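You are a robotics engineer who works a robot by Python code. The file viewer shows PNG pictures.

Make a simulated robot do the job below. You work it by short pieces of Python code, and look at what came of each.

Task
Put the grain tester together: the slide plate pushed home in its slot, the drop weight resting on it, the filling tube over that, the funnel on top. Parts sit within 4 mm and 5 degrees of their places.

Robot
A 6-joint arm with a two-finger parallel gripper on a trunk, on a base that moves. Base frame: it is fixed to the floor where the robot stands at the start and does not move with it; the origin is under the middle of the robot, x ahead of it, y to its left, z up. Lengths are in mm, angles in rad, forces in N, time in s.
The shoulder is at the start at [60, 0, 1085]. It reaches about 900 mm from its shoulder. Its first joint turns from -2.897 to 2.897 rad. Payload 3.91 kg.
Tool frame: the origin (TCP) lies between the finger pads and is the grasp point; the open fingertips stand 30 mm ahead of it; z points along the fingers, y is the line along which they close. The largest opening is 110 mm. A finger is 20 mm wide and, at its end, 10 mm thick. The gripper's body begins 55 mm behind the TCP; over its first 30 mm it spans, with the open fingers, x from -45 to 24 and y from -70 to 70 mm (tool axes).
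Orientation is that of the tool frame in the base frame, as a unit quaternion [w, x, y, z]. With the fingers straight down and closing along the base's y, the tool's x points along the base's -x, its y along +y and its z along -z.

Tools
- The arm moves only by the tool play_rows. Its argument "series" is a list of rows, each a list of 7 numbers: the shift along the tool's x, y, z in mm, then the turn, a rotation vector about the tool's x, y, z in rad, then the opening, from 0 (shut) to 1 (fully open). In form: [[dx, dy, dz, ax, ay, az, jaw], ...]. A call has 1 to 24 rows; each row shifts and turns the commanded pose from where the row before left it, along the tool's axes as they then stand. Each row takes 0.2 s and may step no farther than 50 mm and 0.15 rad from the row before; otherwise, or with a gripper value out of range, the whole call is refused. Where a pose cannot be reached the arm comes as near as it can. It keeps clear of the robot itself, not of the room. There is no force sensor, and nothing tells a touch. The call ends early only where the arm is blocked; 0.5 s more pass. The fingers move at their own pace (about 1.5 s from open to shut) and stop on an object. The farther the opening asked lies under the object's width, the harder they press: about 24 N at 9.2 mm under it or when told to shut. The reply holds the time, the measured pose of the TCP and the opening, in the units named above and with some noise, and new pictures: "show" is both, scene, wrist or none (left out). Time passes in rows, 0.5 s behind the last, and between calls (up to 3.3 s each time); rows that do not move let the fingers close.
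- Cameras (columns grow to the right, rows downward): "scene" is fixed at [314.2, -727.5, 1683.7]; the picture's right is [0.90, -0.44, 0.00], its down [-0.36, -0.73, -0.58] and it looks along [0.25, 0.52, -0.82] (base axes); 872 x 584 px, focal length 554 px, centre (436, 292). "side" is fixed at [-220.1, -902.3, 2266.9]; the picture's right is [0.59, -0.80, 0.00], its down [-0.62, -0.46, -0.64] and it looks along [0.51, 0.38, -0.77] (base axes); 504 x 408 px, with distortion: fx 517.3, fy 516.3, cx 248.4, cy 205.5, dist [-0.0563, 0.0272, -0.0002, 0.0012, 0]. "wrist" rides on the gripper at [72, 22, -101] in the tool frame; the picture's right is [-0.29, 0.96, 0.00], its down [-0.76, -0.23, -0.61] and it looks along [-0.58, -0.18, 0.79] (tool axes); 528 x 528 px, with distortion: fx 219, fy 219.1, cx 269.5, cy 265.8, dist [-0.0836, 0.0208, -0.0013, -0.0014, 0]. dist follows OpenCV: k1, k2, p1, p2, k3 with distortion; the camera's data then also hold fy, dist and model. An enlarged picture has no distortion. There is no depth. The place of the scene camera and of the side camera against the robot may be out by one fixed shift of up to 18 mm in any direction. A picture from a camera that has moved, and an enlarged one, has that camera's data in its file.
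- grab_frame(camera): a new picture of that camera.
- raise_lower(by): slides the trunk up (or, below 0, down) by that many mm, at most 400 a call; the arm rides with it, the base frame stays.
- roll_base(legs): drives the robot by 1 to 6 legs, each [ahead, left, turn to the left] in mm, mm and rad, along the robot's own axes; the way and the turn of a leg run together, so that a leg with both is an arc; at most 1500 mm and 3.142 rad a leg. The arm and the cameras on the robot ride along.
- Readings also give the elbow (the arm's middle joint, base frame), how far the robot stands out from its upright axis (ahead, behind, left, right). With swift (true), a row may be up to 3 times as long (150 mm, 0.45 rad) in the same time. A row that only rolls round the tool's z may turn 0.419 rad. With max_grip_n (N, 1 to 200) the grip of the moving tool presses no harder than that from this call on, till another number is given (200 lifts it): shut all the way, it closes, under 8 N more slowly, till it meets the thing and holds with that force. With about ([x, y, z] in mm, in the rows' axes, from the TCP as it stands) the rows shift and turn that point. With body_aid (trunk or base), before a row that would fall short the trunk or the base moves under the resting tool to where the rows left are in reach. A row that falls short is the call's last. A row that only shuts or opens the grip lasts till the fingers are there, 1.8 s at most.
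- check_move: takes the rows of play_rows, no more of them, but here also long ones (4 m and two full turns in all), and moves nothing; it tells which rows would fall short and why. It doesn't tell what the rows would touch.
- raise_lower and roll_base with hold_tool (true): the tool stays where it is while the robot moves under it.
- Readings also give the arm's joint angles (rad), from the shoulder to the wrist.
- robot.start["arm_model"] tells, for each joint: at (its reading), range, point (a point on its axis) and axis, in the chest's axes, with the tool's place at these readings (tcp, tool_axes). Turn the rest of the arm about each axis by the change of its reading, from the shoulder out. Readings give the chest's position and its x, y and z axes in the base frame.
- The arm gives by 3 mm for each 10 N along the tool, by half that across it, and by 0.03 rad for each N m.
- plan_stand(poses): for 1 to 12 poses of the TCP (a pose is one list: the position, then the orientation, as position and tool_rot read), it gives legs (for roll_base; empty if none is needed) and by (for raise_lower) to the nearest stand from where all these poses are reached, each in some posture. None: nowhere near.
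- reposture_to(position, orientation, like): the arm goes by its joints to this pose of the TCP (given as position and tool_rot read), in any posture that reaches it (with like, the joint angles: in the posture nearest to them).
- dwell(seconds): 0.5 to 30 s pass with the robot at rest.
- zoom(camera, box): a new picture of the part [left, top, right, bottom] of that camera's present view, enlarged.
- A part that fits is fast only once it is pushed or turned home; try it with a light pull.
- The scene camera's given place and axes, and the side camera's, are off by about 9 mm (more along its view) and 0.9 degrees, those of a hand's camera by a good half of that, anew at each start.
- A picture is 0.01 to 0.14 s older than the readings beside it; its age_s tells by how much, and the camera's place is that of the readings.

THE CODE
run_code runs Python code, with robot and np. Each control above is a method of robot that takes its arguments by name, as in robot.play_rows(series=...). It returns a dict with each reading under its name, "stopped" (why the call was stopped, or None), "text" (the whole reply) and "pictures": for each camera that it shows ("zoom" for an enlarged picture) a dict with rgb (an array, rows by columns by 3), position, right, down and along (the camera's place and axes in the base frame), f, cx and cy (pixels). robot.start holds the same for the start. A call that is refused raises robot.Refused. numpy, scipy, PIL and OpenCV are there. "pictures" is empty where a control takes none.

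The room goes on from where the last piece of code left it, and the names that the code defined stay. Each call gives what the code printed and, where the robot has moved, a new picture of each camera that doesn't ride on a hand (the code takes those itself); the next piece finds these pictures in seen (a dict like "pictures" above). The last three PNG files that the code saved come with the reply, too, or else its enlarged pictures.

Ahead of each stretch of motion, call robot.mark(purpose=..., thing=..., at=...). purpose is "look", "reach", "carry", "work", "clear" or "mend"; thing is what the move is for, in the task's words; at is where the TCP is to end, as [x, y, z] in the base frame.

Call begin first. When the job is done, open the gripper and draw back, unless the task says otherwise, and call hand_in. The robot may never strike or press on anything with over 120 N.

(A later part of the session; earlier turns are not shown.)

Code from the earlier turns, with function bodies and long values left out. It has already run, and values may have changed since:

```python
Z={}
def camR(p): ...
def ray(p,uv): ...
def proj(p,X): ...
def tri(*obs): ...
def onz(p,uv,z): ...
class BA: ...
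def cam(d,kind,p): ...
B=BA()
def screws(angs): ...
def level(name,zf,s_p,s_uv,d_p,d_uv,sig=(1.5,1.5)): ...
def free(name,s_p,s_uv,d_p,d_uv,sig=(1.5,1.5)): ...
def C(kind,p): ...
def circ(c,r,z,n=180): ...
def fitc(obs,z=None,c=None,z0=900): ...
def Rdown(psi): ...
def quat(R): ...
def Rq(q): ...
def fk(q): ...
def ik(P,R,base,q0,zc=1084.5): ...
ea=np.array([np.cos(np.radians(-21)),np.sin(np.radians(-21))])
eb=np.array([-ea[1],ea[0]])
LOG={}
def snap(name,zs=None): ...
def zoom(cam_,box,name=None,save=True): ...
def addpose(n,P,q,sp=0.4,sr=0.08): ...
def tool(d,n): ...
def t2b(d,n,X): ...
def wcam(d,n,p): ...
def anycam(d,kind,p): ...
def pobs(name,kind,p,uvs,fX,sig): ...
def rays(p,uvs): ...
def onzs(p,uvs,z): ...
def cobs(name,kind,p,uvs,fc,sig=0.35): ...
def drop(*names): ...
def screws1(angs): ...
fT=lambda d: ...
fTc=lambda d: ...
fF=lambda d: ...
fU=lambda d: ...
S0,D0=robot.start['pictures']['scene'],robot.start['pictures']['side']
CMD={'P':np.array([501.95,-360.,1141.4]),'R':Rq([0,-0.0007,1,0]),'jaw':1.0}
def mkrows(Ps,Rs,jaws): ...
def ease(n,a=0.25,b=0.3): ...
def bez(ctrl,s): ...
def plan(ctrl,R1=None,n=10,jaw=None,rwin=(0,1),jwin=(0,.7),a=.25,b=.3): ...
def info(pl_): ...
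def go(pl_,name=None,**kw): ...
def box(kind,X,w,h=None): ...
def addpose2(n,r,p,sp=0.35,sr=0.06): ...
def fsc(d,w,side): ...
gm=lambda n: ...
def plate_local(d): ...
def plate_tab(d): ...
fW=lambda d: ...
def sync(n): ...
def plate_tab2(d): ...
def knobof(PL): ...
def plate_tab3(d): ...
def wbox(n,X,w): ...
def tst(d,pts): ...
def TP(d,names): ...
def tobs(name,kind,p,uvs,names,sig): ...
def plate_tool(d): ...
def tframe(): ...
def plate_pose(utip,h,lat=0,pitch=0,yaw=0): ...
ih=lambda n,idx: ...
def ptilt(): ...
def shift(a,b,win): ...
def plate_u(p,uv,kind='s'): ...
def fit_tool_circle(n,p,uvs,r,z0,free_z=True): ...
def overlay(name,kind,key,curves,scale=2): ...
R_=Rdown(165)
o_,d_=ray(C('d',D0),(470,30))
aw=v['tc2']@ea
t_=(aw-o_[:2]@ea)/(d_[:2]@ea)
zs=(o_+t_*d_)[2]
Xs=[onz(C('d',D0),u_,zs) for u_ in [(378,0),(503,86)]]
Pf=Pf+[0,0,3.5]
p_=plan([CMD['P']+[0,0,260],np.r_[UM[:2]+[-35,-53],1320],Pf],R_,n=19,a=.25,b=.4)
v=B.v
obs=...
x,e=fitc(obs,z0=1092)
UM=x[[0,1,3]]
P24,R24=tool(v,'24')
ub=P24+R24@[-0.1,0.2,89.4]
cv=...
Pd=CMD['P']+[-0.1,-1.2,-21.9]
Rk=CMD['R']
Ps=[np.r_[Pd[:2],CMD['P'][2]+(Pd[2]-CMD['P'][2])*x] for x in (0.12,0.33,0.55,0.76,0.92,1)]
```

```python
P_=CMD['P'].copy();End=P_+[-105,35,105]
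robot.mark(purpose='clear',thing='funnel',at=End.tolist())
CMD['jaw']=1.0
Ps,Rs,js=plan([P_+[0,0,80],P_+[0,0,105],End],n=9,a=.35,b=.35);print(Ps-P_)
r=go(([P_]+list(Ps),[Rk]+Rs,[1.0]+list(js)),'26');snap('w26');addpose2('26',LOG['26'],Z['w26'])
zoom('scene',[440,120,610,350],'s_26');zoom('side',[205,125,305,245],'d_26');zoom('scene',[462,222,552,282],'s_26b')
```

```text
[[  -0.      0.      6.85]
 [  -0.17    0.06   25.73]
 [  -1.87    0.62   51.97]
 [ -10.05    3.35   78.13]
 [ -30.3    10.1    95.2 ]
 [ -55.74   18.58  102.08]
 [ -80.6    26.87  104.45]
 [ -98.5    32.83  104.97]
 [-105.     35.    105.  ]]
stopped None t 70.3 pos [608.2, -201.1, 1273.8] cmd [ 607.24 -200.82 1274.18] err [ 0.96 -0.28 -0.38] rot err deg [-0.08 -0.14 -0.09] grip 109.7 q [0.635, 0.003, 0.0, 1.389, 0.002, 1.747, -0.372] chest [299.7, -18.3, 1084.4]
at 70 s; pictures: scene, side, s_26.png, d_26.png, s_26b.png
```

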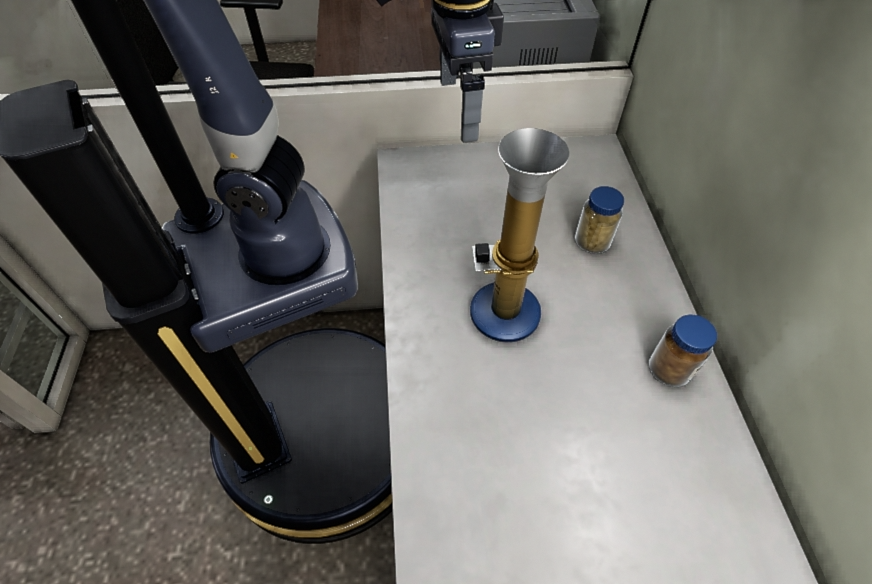

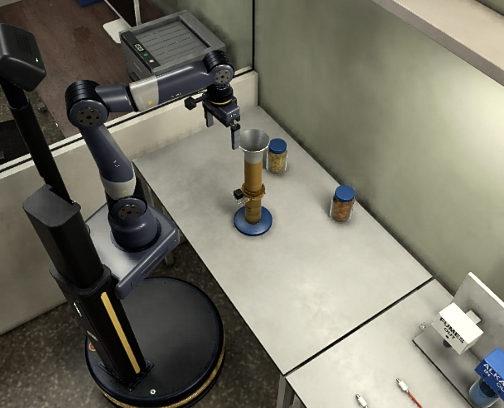

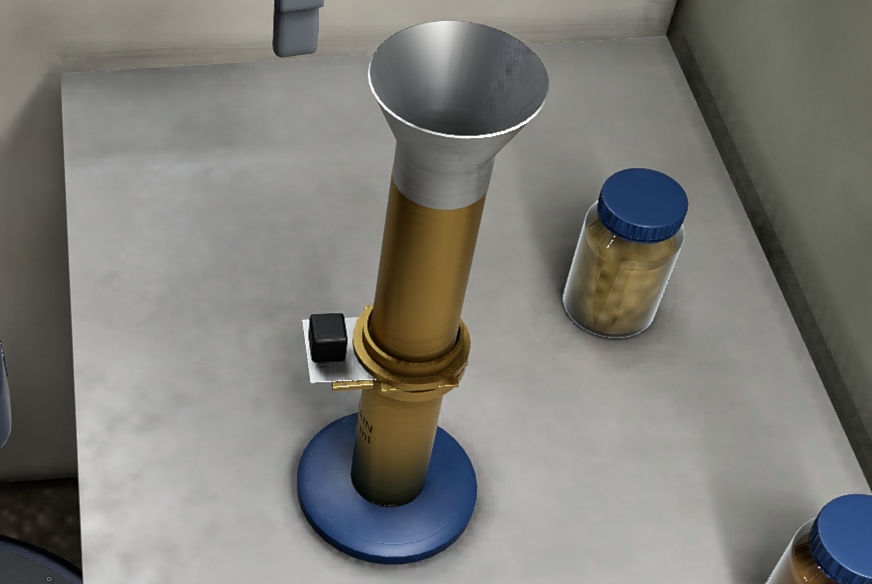

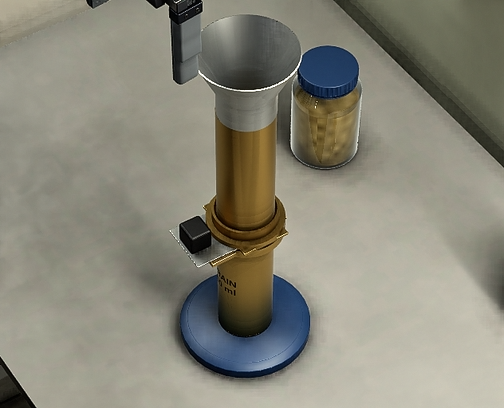

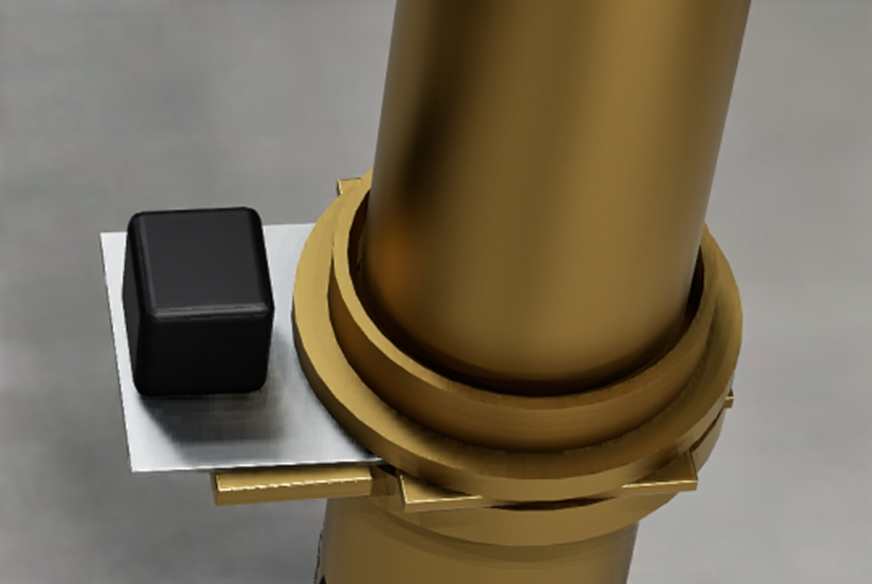

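```python
O,Rt=tframe()
print('funnel rim',fitc([(C('s',Z['s_26']),[(368,74),(450,20),(549,84),(465,138)]),(C('d',Z['d_26']),[(250,14),(302,52),(248,91)])],z0=1166),'expected',UM,UM[2]+85.3-11.8)
wq=wcam(B.v,'15',Z['w15'])
for a_,b_ in [((132,470),(204.7,103.5)),((101,233),(304.5,84))]:
    X,e=tri((C('s',Z['s_26b']),a_),(wq,b_));print('plate rear corner',(X-O)@Rt,e)
print('plate shift since release px',shift(Z['s_12'],Z['s_26b'],(80,190,280,490)))
cv=[(circ(v['T'],49.85,UM[2]+73.5,120),(255,0,255)),(circ(v['T'],28.9,UM[2],60),(0,255,0))]
overlay('o1','s','s_26',cv,1.5);overlay('o2','d','d_26',cv,2)
```

```text
funnel rim (array([ 712.92, -235.68,   49.94, 1164.9 ]), np.float64(0.25)) expected [ 712.52 -235.69 1092.45] 1165.9498830269185
plate rear corner [-72.2  -25.42   2.27] [0.2 0.2]
plate rear corner [-70.15  29.88   2.27] [0.46 0.46]
plate shift since release px [ 0.19 -0.84]
at 70 s; pictures: o1.png, o2.png
```

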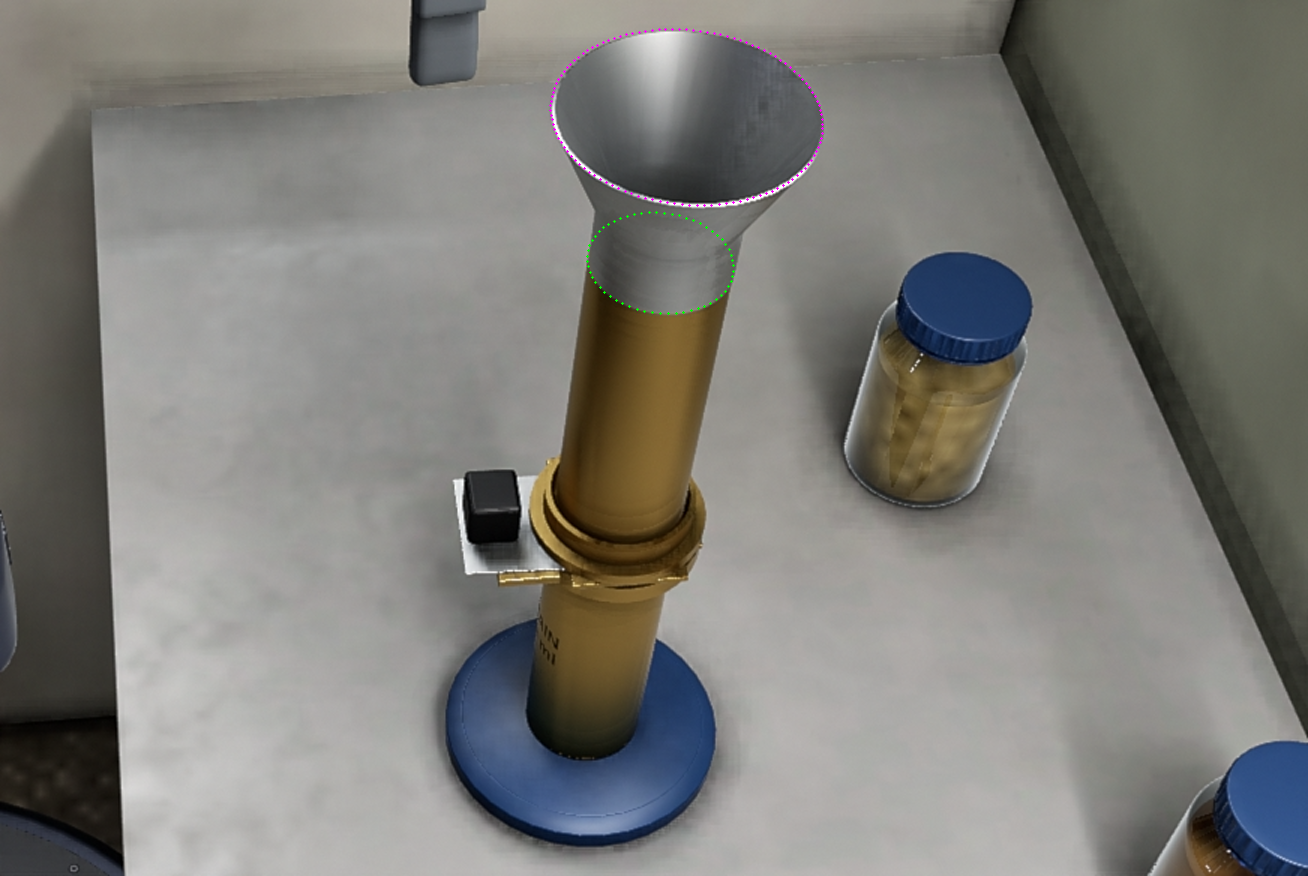

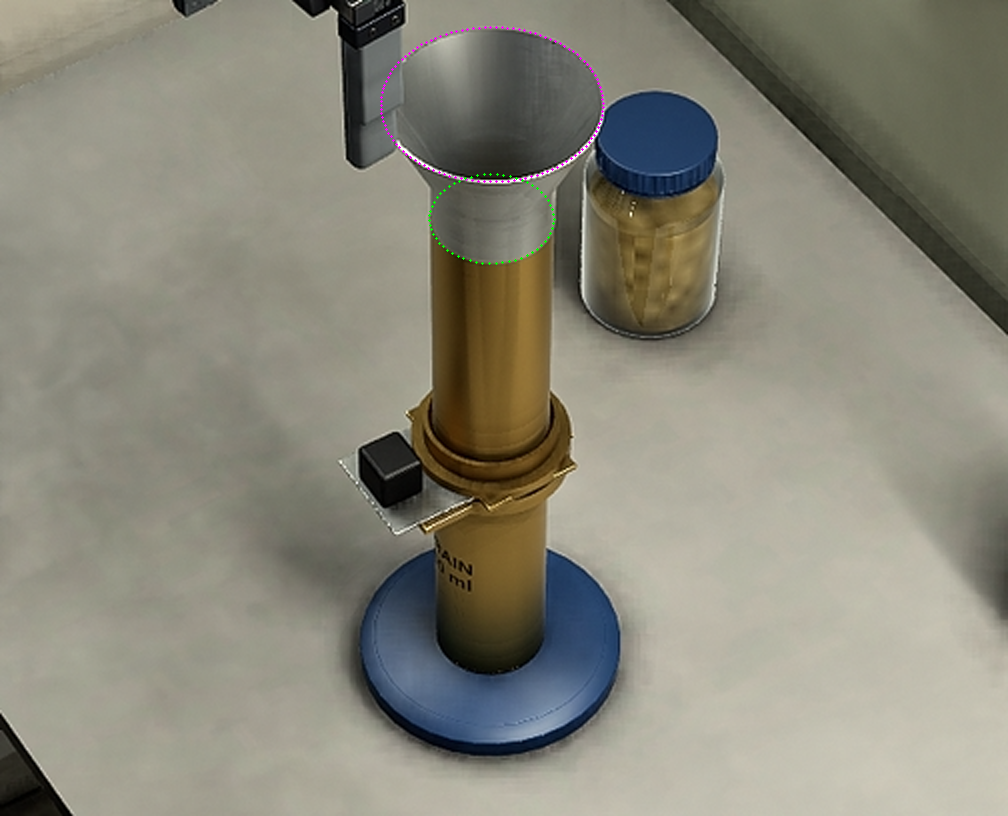

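Request:
hand_in()

```text
Handed in.
```

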